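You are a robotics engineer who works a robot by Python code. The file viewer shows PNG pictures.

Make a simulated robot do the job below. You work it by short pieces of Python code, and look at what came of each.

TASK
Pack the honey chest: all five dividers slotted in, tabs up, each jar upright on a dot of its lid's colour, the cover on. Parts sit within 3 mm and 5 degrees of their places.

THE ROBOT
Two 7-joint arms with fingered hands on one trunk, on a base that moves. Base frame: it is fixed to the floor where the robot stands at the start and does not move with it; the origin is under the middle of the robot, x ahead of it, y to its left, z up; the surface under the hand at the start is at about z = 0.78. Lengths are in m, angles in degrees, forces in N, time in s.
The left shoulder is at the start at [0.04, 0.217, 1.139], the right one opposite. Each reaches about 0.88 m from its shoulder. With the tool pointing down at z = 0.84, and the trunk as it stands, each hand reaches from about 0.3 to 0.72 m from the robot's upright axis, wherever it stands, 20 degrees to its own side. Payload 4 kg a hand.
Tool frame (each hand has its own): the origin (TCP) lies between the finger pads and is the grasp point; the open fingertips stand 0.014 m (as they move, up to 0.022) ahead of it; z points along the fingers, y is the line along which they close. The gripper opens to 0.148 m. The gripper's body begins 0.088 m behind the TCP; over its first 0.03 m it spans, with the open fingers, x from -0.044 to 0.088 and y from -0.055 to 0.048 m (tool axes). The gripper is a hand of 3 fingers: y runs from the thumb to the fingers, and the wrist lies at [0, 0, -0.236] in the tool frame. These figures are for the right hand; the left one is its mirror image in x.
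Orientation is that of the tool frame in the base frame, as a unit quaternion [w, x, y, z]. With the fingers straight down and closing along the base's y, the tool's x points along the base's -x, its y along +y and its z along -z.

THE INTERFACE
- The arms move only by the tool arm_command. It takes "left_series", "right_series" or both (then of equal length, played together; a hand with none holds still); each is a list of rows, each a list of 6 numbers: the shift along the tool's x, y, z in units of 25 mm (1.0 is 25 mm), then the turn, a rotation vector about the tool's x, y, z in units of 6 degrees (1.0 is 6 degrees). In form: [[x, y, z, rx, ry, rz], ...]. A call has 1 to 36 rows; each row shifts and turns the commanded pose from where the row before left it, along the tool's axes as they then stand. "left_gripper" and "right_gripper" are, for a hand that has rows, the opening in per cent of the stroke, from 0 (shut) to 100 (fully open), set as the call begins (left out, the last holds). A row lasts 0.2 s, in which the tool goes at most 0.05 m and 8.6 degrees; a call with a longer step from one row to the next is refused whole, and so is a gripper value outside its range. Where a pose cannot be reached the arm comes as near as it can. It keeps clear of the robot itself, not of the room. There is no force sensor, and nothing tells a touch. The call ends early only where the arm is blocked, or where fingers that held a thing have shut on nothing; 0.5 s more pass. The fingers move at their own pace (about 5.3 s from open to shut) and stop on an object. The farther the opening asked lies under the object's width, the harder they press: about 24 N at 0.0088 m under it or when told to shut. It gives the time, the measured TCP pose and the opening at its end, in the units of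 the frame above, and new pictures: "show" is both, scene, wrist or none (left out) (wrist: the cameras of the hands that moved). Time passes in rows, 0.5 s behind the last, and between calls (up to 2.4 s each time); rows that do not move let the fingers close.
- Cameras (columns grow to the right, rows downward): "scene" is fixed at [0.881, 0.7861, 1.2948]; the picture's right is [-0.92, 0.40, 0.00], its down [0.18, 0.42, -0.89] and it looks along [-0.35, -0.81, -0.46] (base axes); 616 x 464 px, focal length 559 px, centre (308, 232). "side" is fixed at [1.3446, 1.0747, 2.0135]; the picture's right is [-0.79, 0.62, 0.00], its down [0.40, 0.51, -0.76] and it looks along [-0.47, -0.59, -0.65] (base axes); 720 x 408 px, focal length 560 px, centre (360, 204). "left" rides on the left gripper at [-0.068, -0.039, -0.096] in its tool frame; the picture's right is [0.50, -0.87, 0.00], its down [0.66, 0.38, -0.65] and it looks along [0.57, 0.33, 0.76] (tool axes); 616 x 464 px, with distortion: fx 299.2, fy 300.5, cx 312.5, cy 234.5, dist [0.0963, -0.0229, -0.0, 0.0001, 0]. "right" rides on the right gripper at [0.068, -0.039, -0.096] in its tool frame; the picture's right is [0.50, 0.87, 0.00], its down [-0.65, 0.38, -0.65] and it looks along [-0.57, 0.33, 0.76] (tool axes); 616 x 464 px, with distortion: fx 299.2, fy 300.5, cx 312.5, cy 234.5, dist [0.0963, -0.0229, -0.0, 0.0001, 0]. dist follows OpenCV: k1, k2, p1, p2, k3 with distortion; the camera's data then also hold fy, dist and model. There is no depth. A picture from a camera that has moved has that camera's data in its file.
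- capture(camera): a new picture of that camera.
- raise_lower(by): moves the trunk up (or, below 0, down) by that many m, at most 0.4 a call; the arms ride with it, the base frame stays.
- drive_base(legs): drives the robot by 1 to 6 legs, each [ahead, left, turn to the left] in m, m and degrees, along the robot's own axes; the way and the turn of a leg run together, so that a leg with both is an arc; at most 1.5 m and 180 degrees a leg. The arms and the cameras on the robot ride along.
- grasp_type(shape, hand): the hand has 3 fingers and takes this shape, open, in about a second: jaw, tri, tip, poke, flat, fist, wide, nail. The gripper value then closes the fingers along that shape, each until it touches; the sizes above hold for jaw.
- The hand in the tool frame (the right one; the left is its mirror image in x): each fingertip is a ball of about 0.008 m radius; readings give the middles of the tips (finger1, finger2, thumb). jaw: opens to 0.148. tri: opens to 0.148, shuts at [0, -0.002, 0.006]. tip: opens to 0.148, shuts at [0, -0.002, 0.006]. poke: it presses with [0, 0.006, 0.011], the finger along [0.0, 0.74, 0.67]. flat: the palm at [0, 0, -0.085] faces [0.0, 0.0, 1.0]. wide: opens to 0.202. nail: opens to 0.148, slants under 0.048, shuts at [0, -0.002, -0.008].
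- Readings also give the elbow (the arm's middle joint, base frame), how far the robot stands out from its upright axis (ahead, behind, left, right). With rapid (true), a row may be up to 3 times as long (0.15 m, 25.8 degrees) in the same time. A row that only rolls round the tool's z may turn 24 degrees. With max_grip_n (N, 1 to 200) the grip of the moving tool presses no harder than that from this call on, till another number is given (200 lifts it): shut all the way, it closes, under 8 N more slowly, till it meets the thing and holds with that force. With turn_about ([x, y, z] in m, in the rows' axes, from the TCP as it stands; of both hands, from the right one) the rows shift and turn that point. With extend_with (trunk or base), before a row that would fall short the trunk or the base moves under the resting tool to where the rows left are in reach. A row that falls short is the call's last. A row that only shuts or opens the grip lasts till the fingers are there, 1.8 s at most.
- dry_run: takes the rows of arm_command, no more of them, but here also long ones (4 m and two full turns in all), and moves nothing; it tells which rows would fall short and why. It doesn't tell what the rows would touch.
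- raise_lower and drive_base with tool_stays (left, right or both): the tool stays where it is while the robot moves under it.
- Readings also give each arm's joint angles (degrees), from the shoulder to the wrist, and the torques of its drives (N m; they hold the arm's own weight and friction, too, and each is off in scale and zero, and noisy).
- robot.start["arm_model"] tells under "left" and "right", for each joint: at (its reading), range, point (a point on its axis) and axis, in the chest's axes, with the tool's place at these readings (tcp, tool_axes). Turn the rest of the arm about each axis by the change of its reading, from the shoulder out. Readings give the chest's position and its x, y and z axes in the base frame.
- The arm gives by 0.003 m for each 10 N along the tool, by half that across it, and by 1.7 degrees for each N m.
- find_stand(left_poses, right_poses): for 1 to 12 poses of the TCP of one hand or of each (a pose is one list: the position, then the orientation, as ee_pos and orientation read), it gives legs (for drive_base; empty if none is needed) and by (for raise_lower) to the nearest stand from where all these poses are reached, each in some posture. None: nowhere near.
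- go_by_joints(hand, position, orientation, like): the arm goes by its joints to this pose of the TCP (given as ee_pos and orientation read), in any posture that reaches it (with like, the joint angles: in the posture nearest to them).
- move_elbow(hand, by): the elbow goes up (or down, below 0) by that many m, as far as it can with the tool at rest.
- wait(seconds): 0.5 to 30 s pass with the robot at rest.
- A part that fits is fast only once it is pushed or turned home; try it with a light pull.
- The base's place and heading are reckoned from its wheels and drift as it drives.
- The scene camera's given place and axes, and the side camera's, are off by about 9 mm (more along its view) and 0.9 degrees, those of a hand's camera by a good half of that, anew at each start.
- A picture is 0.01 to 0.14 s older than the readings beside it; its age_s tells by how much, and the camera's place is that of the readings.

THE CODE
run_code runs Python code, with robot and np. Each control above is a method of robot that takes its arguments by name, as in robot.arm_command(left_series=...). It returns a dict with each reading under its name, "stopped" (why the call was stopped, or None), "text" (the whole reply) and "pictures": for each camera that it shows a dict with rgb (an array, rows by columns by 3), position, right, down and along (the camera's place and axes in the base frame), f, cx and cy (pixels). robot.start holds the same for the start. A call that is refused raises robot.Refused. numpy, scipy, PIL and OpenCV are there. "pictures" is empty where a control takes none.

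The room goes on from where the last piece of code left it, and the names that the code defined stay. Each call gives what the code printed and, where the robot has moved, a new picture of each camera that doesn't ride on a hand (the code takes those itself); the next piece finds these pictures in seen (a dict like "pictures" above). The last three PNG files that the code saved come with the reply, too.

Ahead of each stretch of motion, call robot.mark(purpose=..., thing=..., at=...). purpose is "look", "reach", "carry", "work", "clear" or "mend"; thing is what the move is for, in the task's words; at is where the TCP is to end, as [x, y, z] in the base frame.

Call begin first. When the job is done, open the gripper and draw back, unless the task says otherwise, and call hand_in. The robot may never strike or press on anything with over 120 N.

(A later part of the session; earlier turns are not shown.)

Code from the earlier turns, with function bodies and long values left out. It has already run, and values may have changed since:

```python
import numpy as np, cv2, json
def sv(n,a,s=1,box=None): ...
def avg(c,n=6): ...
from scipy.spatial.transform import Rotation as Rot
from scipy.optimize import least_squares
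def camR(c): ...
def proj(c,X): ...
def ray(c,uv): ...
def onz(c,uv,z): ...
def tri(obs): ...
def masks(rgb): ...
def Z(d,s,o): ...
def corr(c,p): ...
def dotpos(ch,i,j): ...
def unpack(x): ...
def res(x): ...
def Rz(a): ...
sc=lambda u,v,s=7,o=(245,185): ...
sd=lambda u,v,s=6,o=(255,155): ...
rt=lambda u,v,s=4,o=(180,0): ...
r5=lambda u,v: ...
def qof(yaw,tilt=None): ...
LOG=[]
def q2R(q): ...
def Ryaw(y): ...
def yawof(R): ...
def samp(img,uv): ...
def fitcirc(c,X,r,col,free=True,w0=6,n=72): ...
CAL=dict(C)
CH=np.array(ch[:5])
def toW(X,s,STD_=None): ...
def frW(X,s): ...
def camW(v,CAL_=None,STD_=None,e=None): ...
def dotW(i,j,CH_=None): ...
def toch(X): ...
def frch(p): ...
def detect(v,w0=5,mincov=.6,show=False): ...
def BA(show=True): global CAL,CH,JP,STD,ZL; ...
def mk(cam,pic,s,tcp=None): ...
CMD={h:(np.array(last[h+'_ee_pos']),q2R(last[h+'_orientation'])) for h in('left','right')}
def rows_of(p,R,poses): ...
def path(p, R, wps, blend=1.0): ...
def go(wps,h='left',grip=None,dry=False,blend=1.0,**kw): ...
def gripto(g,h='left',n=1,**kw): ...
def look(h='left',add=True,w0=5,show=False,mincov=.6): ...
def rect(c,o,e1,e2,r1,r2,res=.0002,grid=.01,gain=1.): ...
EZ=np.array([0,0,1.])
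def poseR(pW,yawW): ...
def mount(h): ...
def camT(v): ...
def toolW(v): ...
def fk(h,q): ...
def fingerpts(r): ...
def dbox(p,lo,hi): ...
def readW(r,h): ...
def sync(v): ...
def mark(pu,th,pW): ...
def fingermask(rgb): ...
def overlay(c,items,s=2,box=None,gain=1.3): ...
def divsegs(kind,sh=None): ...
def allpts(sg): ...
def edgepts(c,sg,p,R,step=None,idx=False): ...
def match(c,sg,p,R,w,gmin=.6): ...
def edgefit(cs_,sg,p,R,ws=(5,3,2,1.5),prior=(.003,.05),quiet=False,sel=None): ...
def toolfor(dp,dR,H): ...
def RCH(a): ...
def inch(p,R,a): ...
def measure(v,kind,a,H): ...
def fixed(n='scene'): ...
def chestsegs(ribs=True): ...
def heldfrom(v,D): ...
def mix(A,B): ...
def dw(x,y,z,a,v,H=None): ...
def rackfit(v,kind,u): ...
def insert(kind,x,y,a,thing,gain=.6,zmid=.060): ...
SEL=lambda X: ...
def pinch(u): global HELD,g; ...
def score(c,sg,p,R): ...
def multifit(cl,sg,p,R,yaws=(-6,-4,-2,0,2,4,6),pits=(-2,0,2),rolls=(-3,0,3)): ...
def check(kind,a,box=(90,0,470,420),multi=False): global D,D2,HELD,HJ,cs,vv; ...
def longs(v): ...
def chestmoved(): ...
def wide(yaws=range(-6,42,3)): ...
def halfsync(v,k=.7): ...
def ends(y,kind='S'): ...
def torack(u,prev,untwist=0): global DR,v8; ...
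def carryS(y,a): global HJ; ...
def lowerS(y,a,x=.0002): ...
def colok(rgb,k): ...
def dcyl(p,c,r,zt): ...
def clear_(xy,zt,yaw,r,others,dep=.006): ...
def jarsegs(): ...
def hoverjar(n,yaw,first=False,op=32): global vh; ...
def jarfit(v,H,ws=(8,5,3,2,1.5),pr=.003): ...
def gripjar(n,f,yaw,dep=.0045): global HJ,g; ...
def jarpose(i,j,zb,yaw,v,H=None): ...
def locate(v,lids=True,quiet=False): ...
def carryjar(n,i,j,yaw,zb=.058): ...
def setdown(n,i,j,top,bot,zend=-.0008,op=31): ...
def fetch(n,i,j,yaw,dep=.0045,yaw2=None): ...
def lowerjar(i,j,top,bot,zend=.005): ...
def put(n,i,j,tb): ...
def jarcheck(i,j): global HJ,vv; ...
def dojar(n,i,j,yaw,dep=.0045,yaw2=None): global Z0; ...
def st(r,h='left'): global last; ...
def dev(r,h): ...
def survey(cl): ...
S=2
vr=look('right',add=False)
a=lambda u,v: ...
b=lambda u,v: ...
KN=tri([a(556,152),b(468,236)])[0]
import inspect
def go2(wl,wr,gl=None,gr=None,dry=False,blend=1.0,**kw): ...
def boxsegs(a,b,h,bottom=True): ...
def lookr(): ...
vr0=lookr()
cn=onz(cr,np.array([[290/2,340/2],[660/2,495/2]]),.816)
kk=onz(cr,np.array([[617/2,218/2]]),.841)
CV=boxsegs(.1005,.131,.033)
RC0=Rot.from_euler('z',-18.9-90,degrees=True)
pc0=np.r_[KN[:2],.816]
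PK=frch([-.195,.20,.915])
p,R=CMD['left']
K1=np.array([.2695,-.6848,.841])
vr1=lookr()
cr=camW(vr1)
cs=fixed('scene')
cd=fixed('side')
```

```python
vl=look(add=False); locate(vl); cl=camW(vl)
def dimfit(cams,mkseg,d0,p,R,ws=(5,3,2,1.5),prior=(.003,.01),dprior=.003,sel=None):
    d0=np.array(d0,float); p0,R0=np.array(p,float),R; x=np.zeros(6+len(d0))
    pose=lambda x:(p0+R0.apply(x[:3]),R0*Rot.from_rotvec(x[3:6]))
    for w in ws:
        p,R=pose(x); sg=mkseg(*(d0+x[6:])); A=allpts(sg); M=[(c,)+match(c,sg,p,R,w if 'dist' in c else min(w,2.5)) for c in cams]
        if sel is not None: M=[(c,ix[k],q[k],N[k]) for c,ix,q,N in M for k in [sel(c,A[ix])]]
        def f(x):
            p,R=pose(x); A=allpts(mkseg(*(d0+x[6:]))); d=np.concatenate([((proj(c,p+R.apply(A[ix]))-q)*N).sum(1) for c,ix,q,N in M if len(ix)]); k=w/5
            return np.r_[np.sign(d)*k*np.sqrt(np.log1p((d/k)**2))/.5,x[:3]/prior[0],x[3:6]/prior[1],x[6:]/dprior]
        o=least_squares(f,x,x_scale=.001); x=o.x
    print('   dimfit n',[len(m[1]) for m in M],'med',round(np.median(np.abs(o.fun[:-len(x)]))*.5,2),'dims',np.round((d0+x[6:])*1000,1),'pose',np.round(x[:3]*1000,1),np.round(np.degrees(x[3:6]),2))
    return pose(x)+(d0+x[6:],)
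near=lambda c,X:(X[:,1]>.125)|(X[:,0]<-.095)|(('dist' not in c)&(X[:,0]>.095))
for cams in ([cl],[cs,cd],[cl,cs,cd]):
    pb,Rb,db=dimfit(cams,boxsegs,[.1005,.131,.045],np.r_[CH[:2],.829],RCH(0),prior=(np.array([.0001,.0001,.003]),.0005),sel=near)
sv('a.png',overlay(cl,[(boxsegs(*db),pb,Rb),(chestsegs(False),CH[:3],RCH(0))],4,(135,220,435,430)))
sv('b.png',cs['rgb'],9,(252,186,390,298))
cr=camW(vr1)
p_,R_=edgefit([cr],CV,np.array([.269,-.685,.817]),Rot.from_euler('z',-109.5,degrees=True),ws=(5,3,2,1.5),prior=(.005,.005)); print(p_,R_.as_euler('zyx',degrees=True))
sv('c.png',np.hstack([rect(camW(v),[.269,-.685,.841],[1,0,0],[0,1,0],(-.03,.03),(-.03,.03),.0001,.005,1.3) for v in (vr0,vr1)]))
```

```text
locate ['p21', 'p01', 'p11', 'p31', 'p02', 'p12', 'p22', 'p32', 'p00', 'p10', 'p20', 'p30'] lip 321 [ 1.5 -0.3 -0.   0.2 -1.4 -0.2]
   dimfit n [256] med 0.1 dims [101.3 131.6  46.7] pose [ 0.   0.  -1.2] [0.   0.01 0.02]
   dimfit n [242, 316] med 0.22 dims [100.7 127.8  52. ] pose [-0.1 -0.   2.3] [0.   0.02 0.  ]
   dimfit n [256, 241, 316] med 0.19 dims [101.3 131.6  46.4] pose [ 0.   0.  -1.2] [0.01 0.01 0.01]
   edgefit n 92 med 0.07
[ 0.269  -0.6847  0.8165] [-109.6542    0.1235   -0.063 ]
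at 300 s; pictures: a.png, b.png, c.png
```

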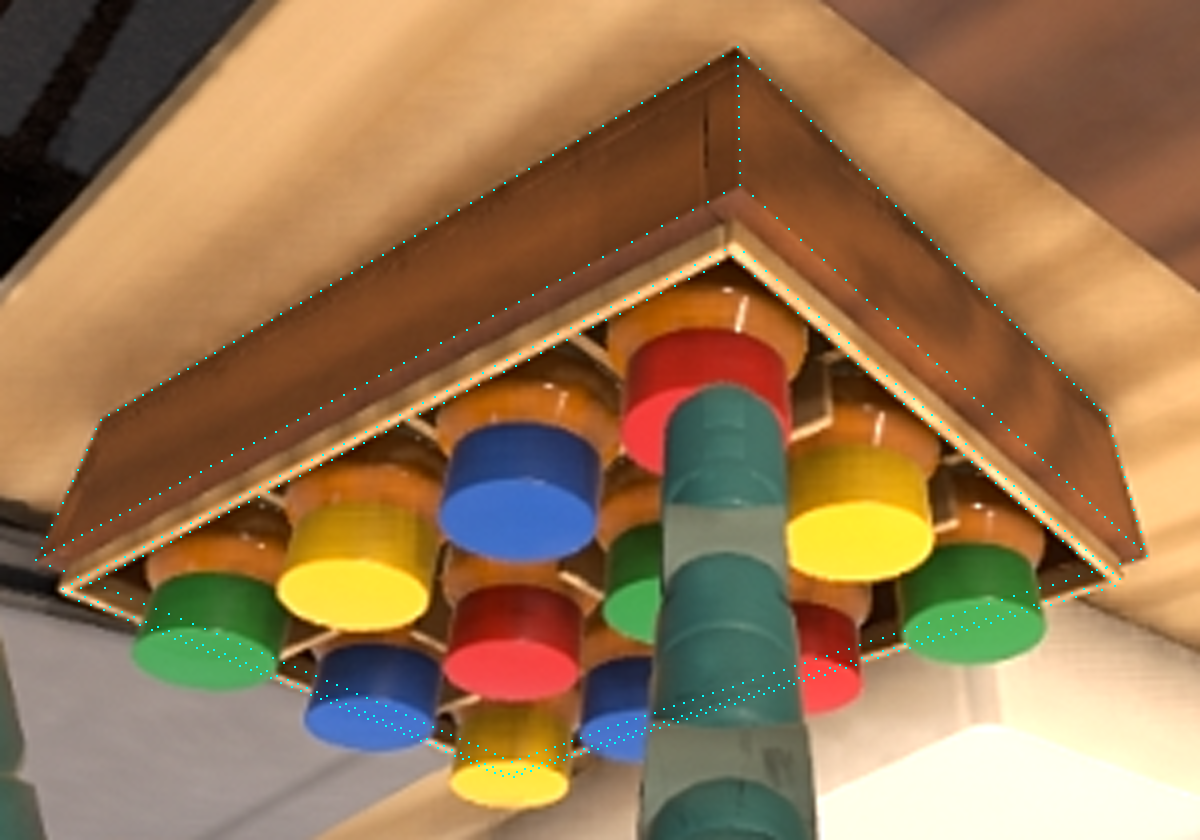

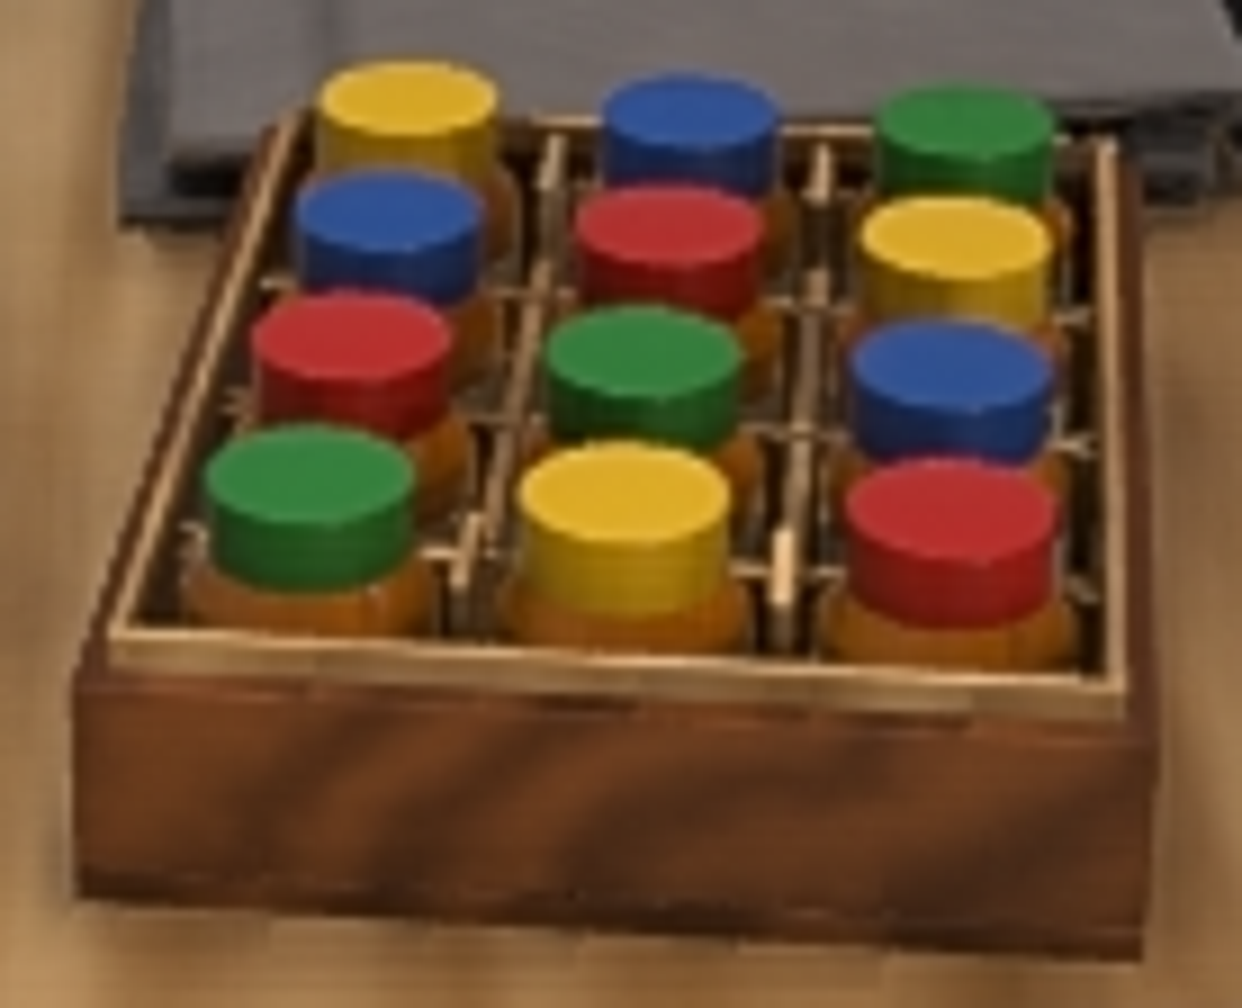

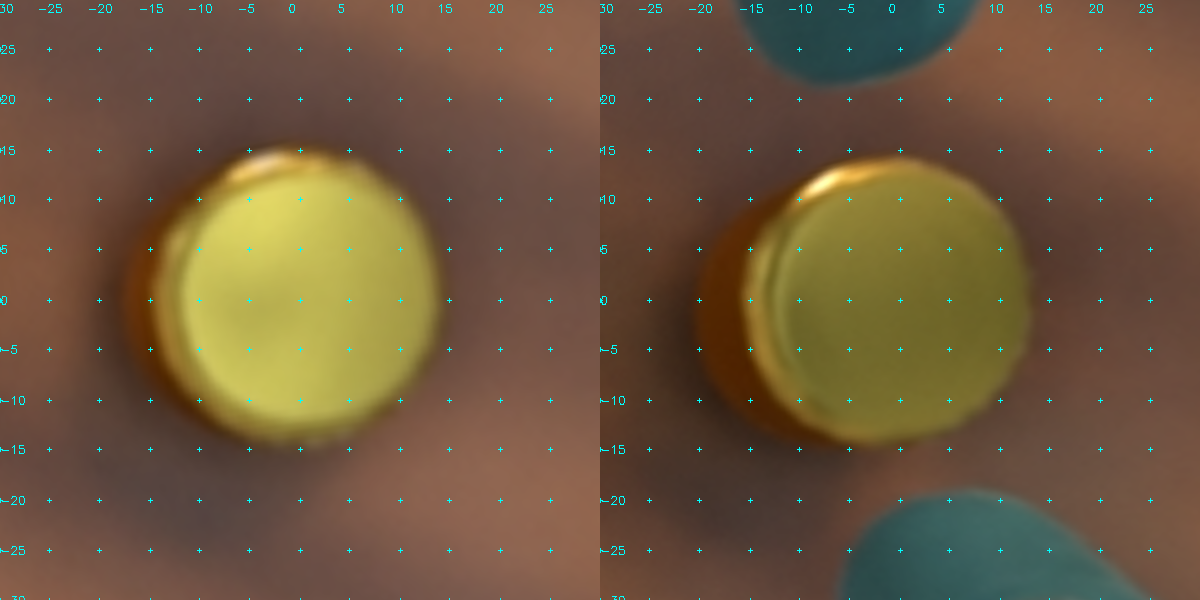

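```python
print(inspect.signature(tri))
def torob(X): return (np.asarray(X)-np.array([.035,.035,0]))@Rz(np.radians(-19.1))
print('base front',torob(onz(cl,np.array([[255,30.],[245,75]]),.1)),'table edge',torob(onz(cl,np.array([[300,110.]]),.7815)),'cam',torob(cl['position']))
for z in(.5,.7,.9): print(z,torob(onz(cl,np.array([[224,40.],[205,85],[160,160],[112,205]]),z)))
c0=camW(vr0)
for z in(.84,.86,.88,.90):
    X=onz(c0,np.array([[398,357.]]),z)[0]; print(z,torob(X),proj(cs,X),proj(cd,X))
sv('a.png',cd['rgb'],5,(170,50,470,240))
```

```text
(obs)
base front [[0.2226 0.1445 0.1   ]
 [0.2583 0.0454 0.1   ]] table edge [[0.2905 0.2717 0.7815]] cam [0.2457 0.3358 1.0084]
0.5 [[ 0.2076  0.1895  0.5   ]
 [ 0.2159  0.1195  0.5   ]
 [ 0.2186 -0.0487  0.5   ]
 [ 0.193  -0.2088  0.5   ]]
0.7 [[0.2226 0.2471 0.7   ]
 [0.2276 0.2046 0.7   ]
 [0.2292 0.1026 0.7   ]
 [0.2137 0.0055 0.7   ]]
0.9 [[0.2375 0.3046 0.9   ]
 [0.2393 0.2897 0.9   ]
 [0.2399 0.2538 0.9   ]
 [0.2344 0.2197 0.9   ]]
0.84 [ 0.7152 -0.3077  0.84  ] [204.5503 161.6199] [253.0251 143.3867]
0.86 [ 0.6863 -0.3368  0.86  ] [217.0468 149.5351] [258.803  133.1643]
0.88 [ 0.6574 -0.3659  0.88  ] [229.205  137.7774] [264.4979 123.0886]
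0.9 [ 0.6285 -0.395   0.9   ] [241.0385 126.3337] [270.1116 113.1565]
at 300 s; pictures: a.png
```

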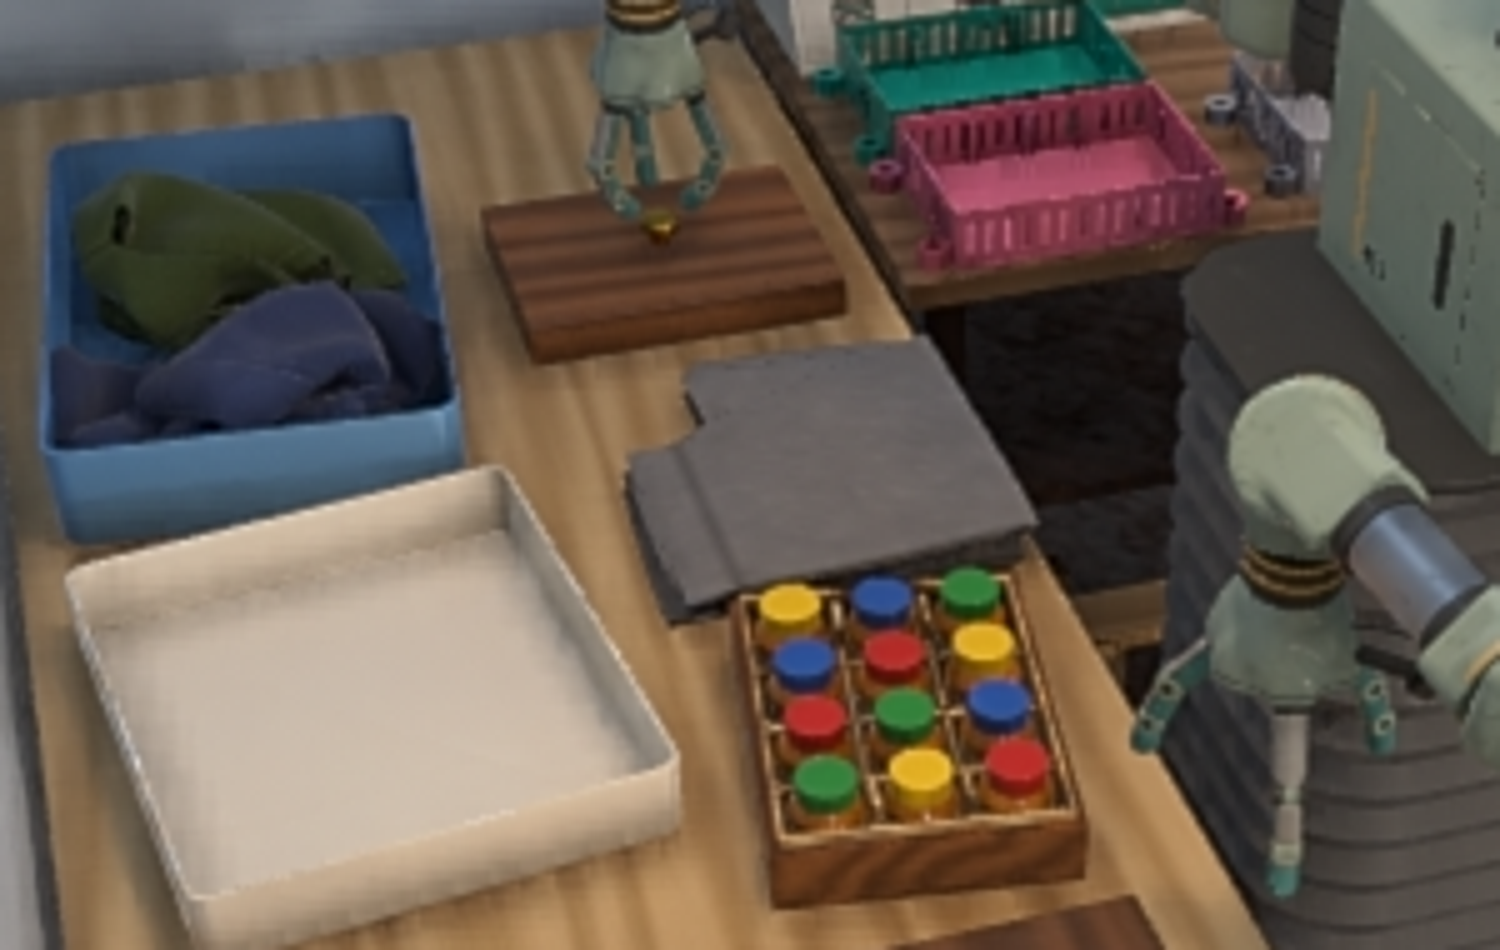

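```python
halfsync(vr1,.85); K1=np.array([.2693,-.6850,.8388])
mark('reach','cover',K1)
go([(K1+EZ*.014,Ryaw(-20),.01),(K1,Ryaw(-20),.01)],h='right',blend=.8)
vr2=lookr(); cr=camW(vr2); print(toolW(vr2)[0])
p_,R_=edgefit([cr],CV,np.array([.269,-.685,.8165]),Rot.from_euler('z',-109.6,degrees=True),ws=(6,4,3,2,1.5),prior=(.005,.005)); print(p_,R_.as_euler('zyx',degrees=True),'cover-tool',(p_-toolW(vr2)[0])*1000)
d=(p_-toolW(vr2)[0])*1000
if np.hypot(*d[:2])<3 and -25<d[2]<-19:
    r=gripto(0,h='right',max_grip_n=22)
    vr3=lookr(); cr=camW(vr3)
    p_,R_=edgefit([cr],CV,p_,R_,ws=(6,4,3,2,1.5),prior=(.005,.005)); print(p_,R_.as_euler('zyx',degrees=True),'cover-tool',(p_-toolW(vr3)[0])*1000)
    print({k:v for k,v in r.items() if 'tip' in k and 'right' in k})
sv('a.png',overlay(cr,[(CV,p_,R_)],2)); sv('b.png',avg('scene',4)['rgb'],10,(250,95,360,165))
```

```text
sync mm [ 0.5 -0.5 -1.2] [ 0.38 -0.05 -0.25]
r t 301.9 [ 0.2811 -0.6874  0.8385] w 0.0407 q [  86   69  -96   64 -116   96   56] elb 1.12  dev [-0.2 -0.5 -0.3] [-0.2 -0.1  0.3]
[ 0.2674 -0.6854  0.8389]
   edgefit n 83 med 0.07
[ 0.2679 -0.6855  0.8161] [-109.7068    0.0194    0.0995] cover-tool [  0.5397  -0.0963 -22.7718]
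r t 303.3 [ 0.2811 -0.6877  0.8381] w 0.0227 q [  86   69  -96   64 -116   96   56] elb 1.12  dev [-0.2 -0.8 -0.7] [-0.2 -0.1  0.3]
   edgefit n 84 med 0.08
[ 0.268  -0.6847  0.8162] [-109.6874    0.0558    0.0325] cover-tool [  0.6269   0.9966 -22.3144]
{'right_fingertips': [[0.018, 0.0096, 0.0062], [-0.0154, 0.0094, 0.0055], [0.0003, -0.0203, 0.006]]}
at 303 s; pictures: scene, side, a.png, b.png
```

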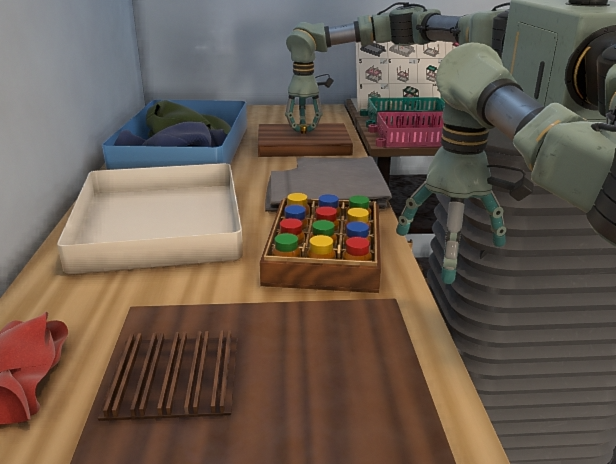

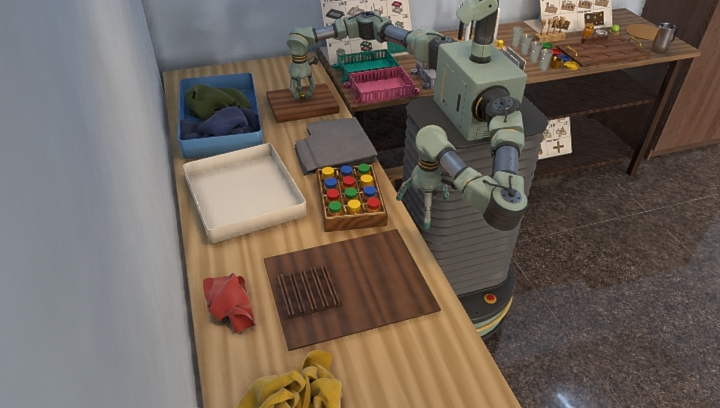

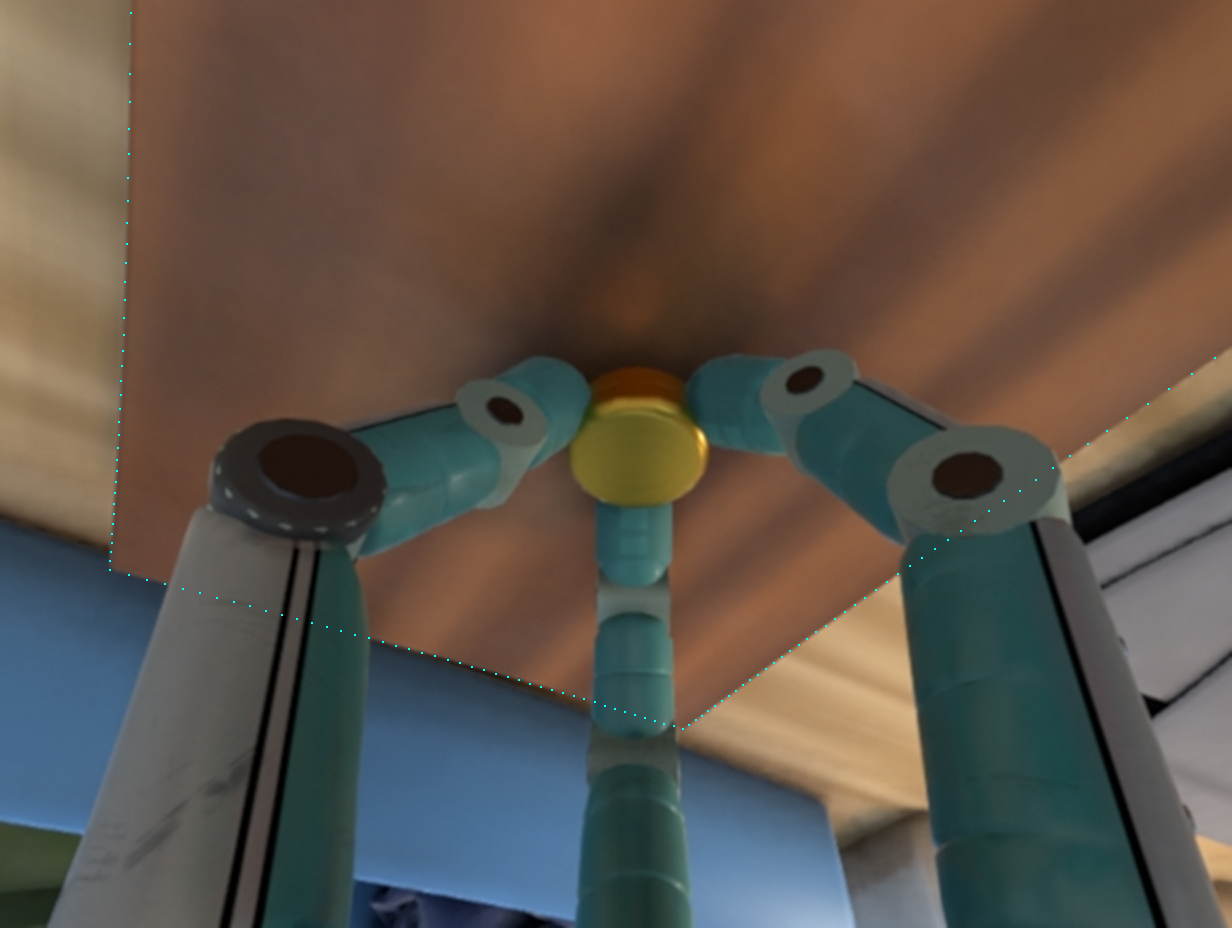

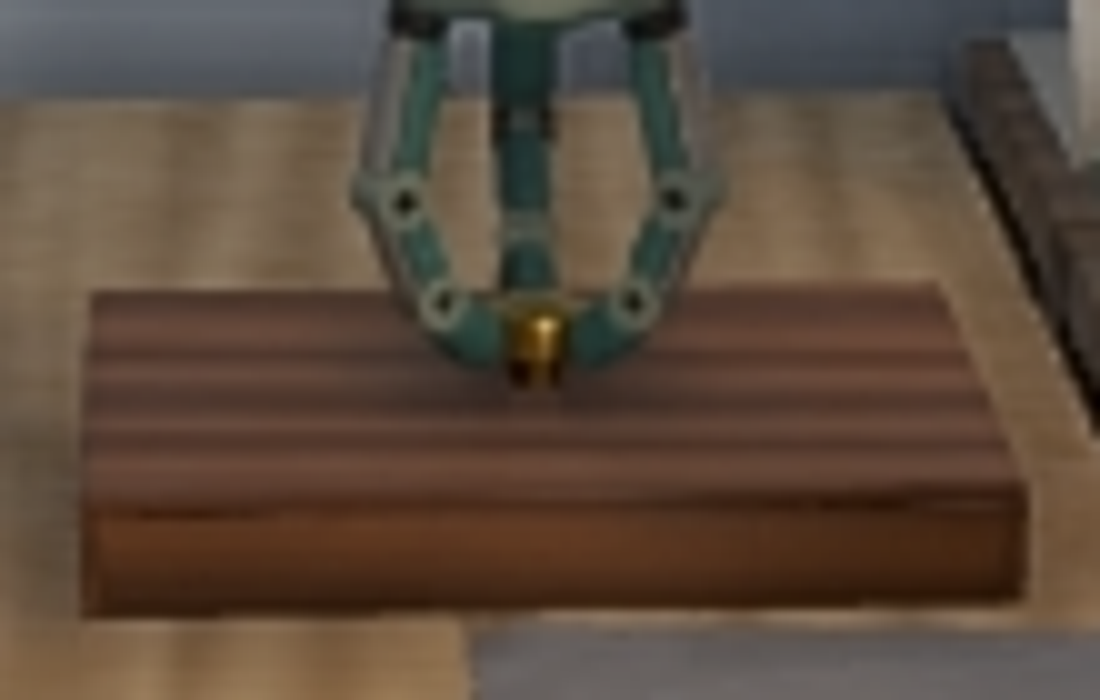

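```python
pt,Rt=toolW(vr3); HC=(Rt.inv().apply(p_-pt),Rt.inv()*R_); HC0=HC
def held():
    global HC,vr
    vr=lookr(); HC=edgefit([camT(vr)],CV,*HC,ws=(8,5,3,2,1.5),prior=(.0008,.05),quiet=True)
    a=np.degrees((HC0[1].inv()*HC[1]).as_rotvec()); print('   cover in hand',np.round(HC[0]*1000,1),'turned',np.round(a,2)); return a
p,R=CMD['right']; mark('carry','cover',np.r_[CH[:2],.885])
go([(p+EZ*.006,R,.005),(p+EZ*.028,R,.012)],h='right',blend=.8)
a=held(); sv('a.png',overlay(camT(vr),[(CV,*HC)],2)); sv('b.png',avg('scene',4)['rgb'],10,(250,95,360,165))
if np.abs(a).max()<3 and .019<last['right_width']<.027:
    p,R=CMD['right']; Rg=RCH(0)*HC0[1].inv(); YC=yawof(Rg); print(YC)
    T=np.r_[CH[:2],.945]
    go([(np.r_[p[:2],.90]+[.004,.012,0],R,.02),(np.r_[p[:2]*.7+T[:2]*.3,.95],Ryaw(-20+(YC+20)*.33),.035),(np.r_[p[:2]*.08+T[:2]*.92,.95],Ryaw(YC),.04),(T,Ryaw(YC),.025),(T-EZ*.018,Ryaw(YC),.012)],h='right',blend=1.4)
    a=held(); sv('a.png',overlay(camT(vr),[(CV,*HC)],2)); sv('b.png',avg('left',4)['rgb'],2)
```

```text
r t 304.8 [ 0.2808 -0.6863  0.8667] w 0.0228 q [  90   70  -96   65 -119  100   54] elb 1.13  dev [-0.5  0.6 -0.1] [-0.2 -0.1  0.3]
   cover in hand [-0.2  1.4 22.4] turned [ 0.44  0.39 -0.76]
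[61.3129 -0.2443 -0.2939]
Traceback (most recent call last):
  File "code91", line 12, in <module>
    go([(np.r_[p[:2],.90]+[.004,.012,0],R,.02),(np.r_[p[:2]*.7+T[:2]*.3,.95],Ryaw(-20+(YC+20)*.33),.035),(np.r_[p[:2]*.08+T[:2]*.92,.95],Ryaw(YC),.04),(T,Ryaw(YC),.025),(T-EZ*.018,Ryaw(YC),.012)],h='right',blend=1.4)
    ~~^^^^^^^^^^^^^^^^^^^^^^^^^^^^^^^^^^^^^^^^^^^^^^^^^^^^^^^^^^^^^^^^^^^^^^^^^^^^^^^^^^^^^^^^^^^^^^^^^^^^^^^^^^^^^^^^^^^^^^^^^^^^^^^^^^^^^^^^^^^^^^^^^^^^^^^^^^^^^^^^^^^^^^^^^^^^^^^^^^^^^^^^^^^^^^^^^^^^^^^^^^^^^^^^^^
  File "code9", line 83, in go
    p,R=CMD[h]; ps=path(p,R,wps,blend); rows=rows_of(p,R,ps)
                   ~~~~^^^^^^^^^^^^^^^
  File "code9", line 75, in path
    q=np.array(q,float); T.append(T[-1]+max(np.linalg.norm(q-Pp[-1])/v,np.degrees((Rs[-1].inv()*R2).magnitude())/8.2,.3)); Pp.append(q); Rs.append(R2)
                                        ~~~^^^^^^^^^^^^^^^^^^^^^^^^^^^^^^^^^^^^^^^^^^^^^^^^^^^^^^^^^^^^^^^^^^^^^^^^^^^^^
ValueError: The truth value of an array with more than one element is ambiguous. Use a.any() or a.all()
at 305 s; pictures: scene, side, a.png, b.png
```

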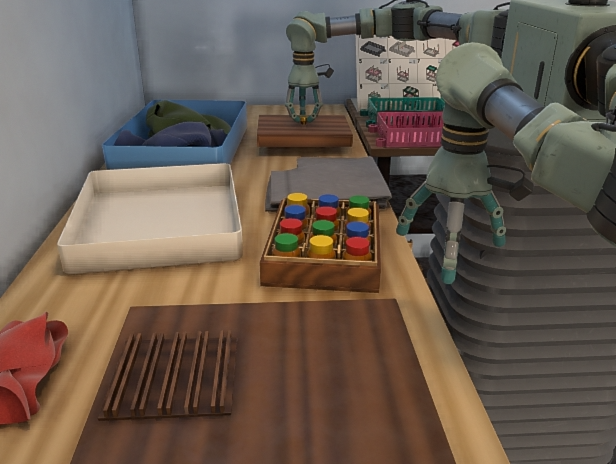

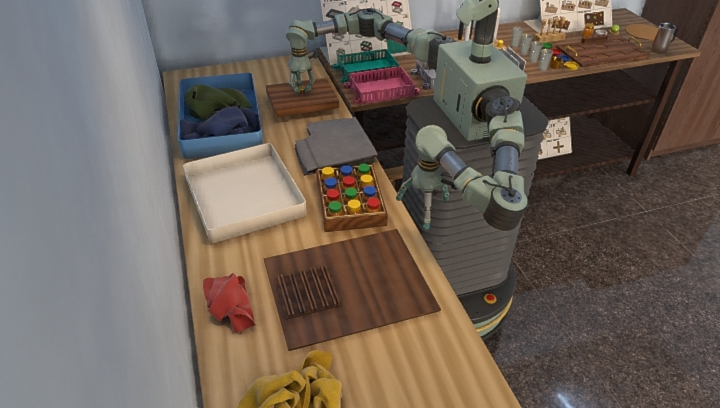

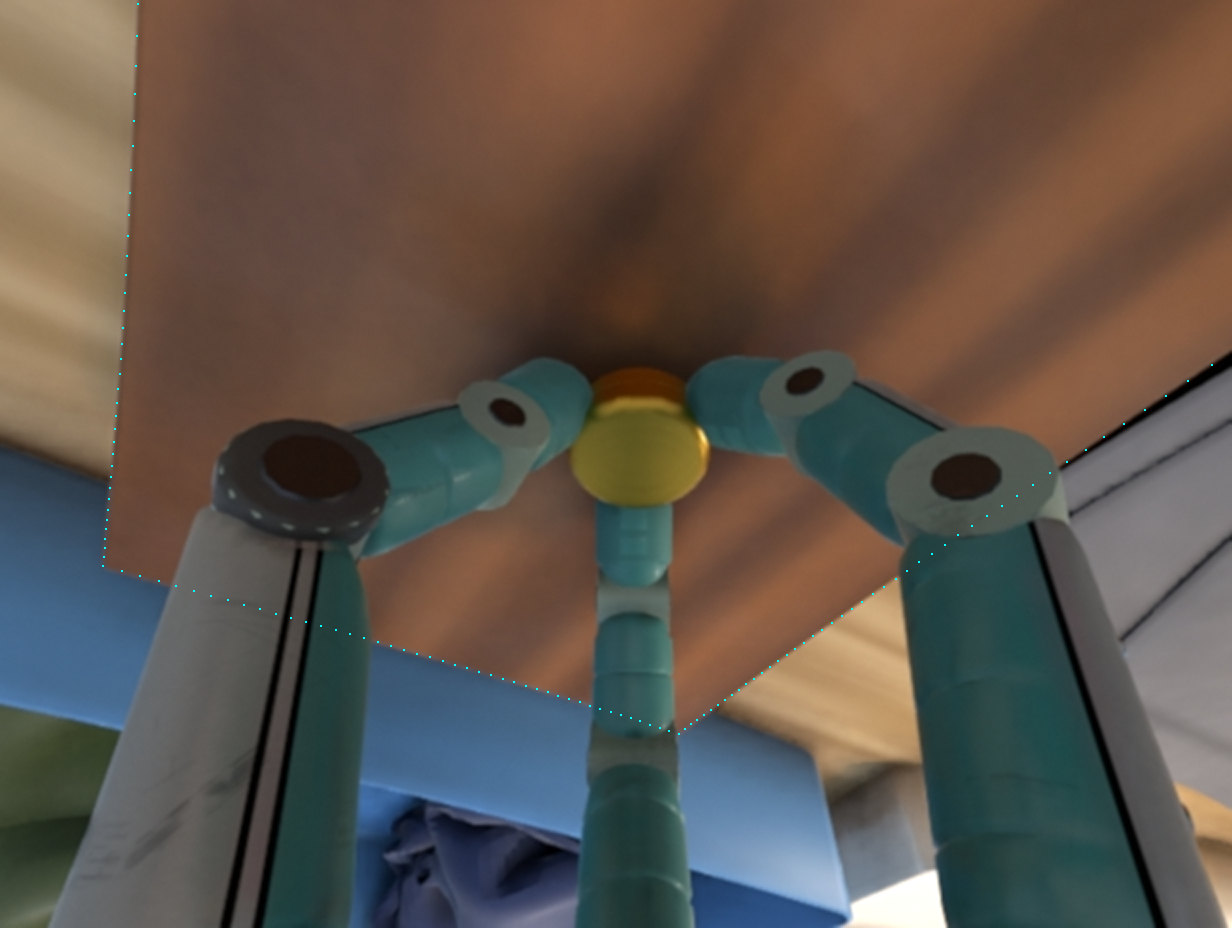

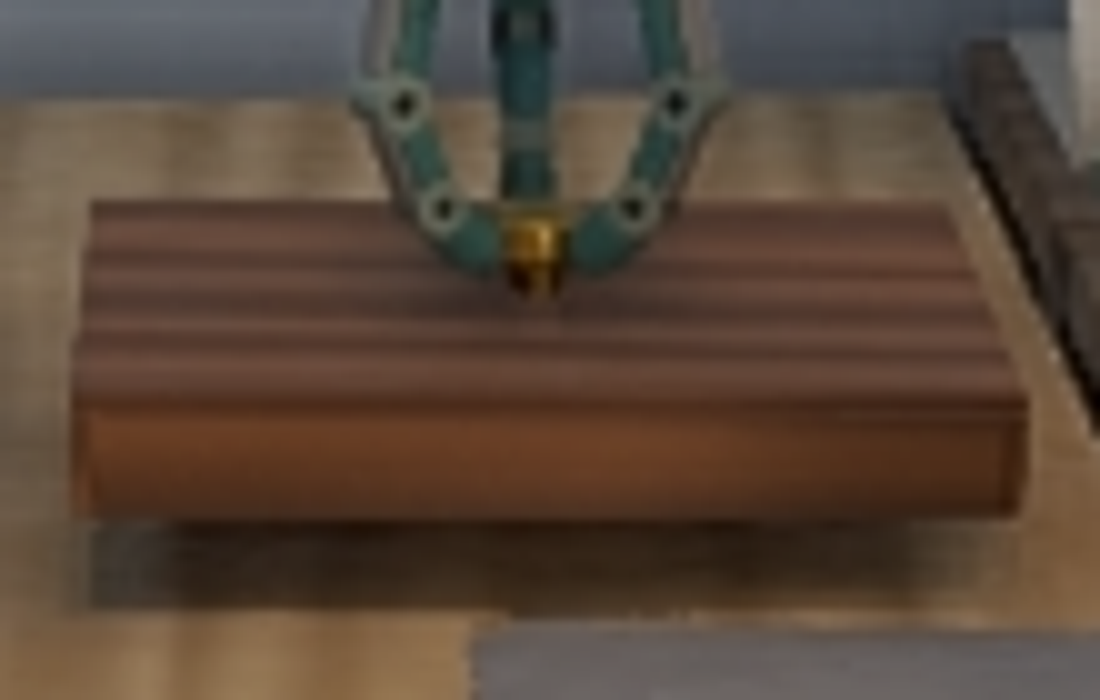

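```python
p,R=CMD['right']; Rg=RCH(0)*HC[1].inv(); YC=float(yawof(Rg)[0]); print(yawof(Rg))
T=np.r_[CH[:2],.945]-np.r_[Rg.apply(HC[0])[:2],0]
go([(np.r_[p[:2],.90]+[.004,.012,0],R,.02),(np.r_[p[:2]*.7+T[:2]*.3,.95],Ryaw(-20+(YC+20)*.33),.035),(np.r_[p[:2]*.08+T[:2]*.92,.95],Rg,.04),(T,Rg,.025),(T-EZ*.03,Rg,.011)],h='right',blend=1.4)
a=held(); sv('a.png',overlay(camT(vr),[(CV,*HC)],2))
pt,Rt=toolW(vr); pc,Rc=pt+Rt.apply(HC[0]),Rt*HC[1]; print(toch(pc),np.degrees((RCH(0).inv()*Rc).as_rotvec()))
v=look(add=False); v['e']=vl['e']; c=camW(v); print(toolW(v)[0],toolW(vl)[0])
sv('b.png',overlay(c,[(boxsegs(*db),pb,Rb),(CV,pc,Rc)],4,(125,220,445,464)))
```

```text
[62.0723  0.2014 -0.6827]
r t 311.2 [ 0.4883 -0.0675  0.91  ] w 0.0226 q [  94    6  -93   92 -121  106   60] elb 1.16  dev [-2.4  0.7 -5. ] [-0.4  0.1 -0.1]
   cover in hand [ 0.2  1.8 22.1] turned [ 1.52  0.53 -0.39]
[-0.0041 -0.0006  0.8881] [0.7446 0.1235 0.1897]
[0.4118 0.2025 0.9115] [0.4105 0.1992 0.9129]
at 311 s; pictures: scene, side, a.png, b.png
```

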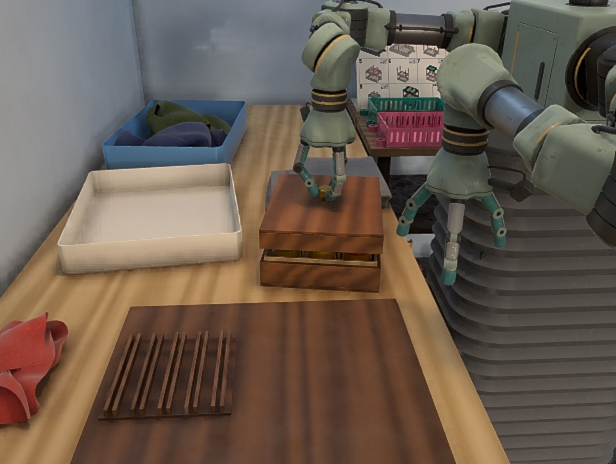

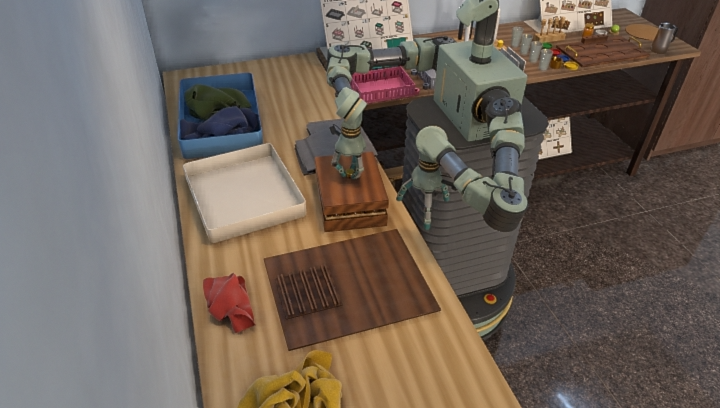

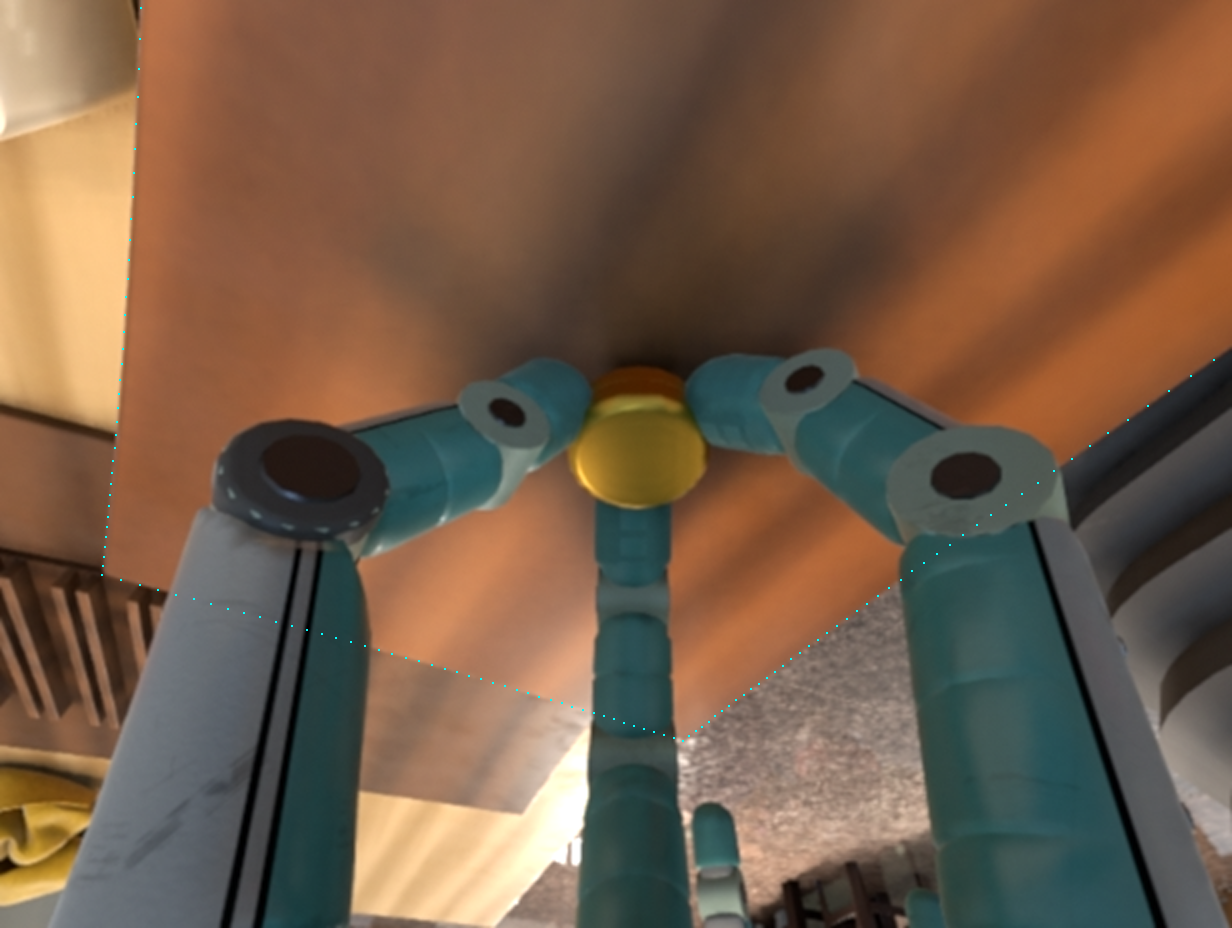

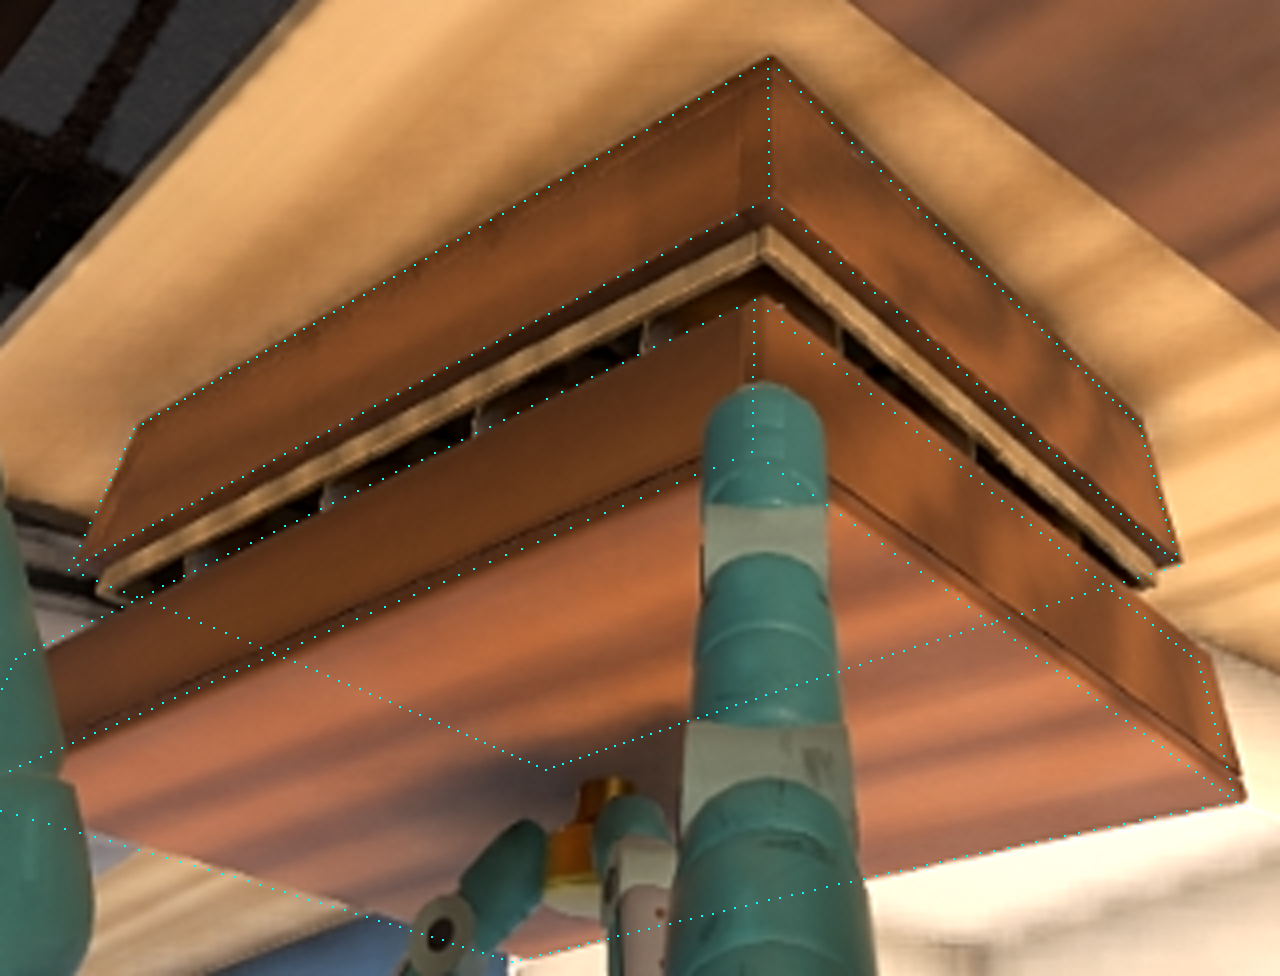

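```python
BX=boxsegs(*db)
def leftcam():
    v=look(add=False); v['e']=vl['e'].copy(); A=allpts(BX); LA=pb+Rb.apply(A)
    for w in(5,3,2,1.5):
        c=camW(v); ix,q,N=match(c,BX,pb,Rb,w,gmin=1); k=((A[ix,1]>.13)|(A[ix,0]<-.1)); ix,q,N=ix[k],q[k],N[k]
        def F(e):
            l=((proj(camW(v,e=e),LA[ix])-q)*N).sum(1); k=w/5
            return np.r_[np.sign(l)*k*np.sqrt(np.log1p((l/k)**2))/.5,(e-vl['e'])[:3]/.002,(e-vl['e'])[3:]/.002]
        o=least_squares(F,v['e'],x_scale=.001); v['e']=o.x
    print('   leftcam n',len(ix),'med',round(np.median(np.abs(o.fun[:-6]))*.5,2),'moved',np.round((camW(v)['position']-cl['position'])*1000,1)); return camW(v)
c=leftcam(); cs=fixed('scene'); cd=fixed('side')
def selc(c,X):
    top=X[:,2]>-.006
    if 'dist' in c: return ~(top&((X[:,1]>.128)|(X[:,0]<-.098)))
    return ~(top&(X[:,1]>.128))
pc2=pc+Rz(CH[3])@np.array([.002,.002,0])
for cams in([c],[cs,cd],[c,cs,cd]):
    p1,R1,d1=dimfit(cams,boxsegs,[.1013,.1316,.034],pc2,Rc,ws=(4,3,2,1.5),prior=(.004,.02),dprior=np.array([.0003,.0003,.001]),sel=selc)
    print(np.round(toch(p1)*1000,1),np.round(np.degrees((RCH(0).inv()*R1).as_rotvec()),2))
CV1=boxsegs(*d1)
sv('a.png',overlay(c,[(BX,pb,Rb),(CV1,p1,R1)],4,(125,220,445,464)))
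sv('b.png',overlay(cs,[(BX,pb,Rb),(CV1,p1,R1)],8,(250,165,395,298)))
sv('c.png',overlay(cd,[(BX,pb,Rb),(CV1,p1,R1)],11,(308,145,396,235)))
```

```text
leftcam n 254 med 0.21 moved [ 1.4  0.8 -3.9]
   dimfit n [185] med 0.13 dims [101.2 131.5  35.3] pose [ 4.2 -3.7 -2.2] [ 0.08 -0.14  0.49]
[  2.1  -2.2 885.9] [ 0.82 -0.02  0.68]
   dimfit n [209, 279] med 0.16 dims [101.  131.5  33.6] pose [ 2.8 -1.9 -0. ] [-0.17  0.09  0.45]
[  0.7  -0.4 888. ] [0.58 0.21 0.64]
   dimfit n [185, 209, 280] med 0.21 dims [101.3 131.8  33.9] pose [ 2.7 -2.9 -1.8] [ 0.07 -0.25  0.46]
[  0.6  -1.4 886.2] [ 0.81 -0.13  0.64]
at 311 s; pictures: a.png, b.png, c.png
```

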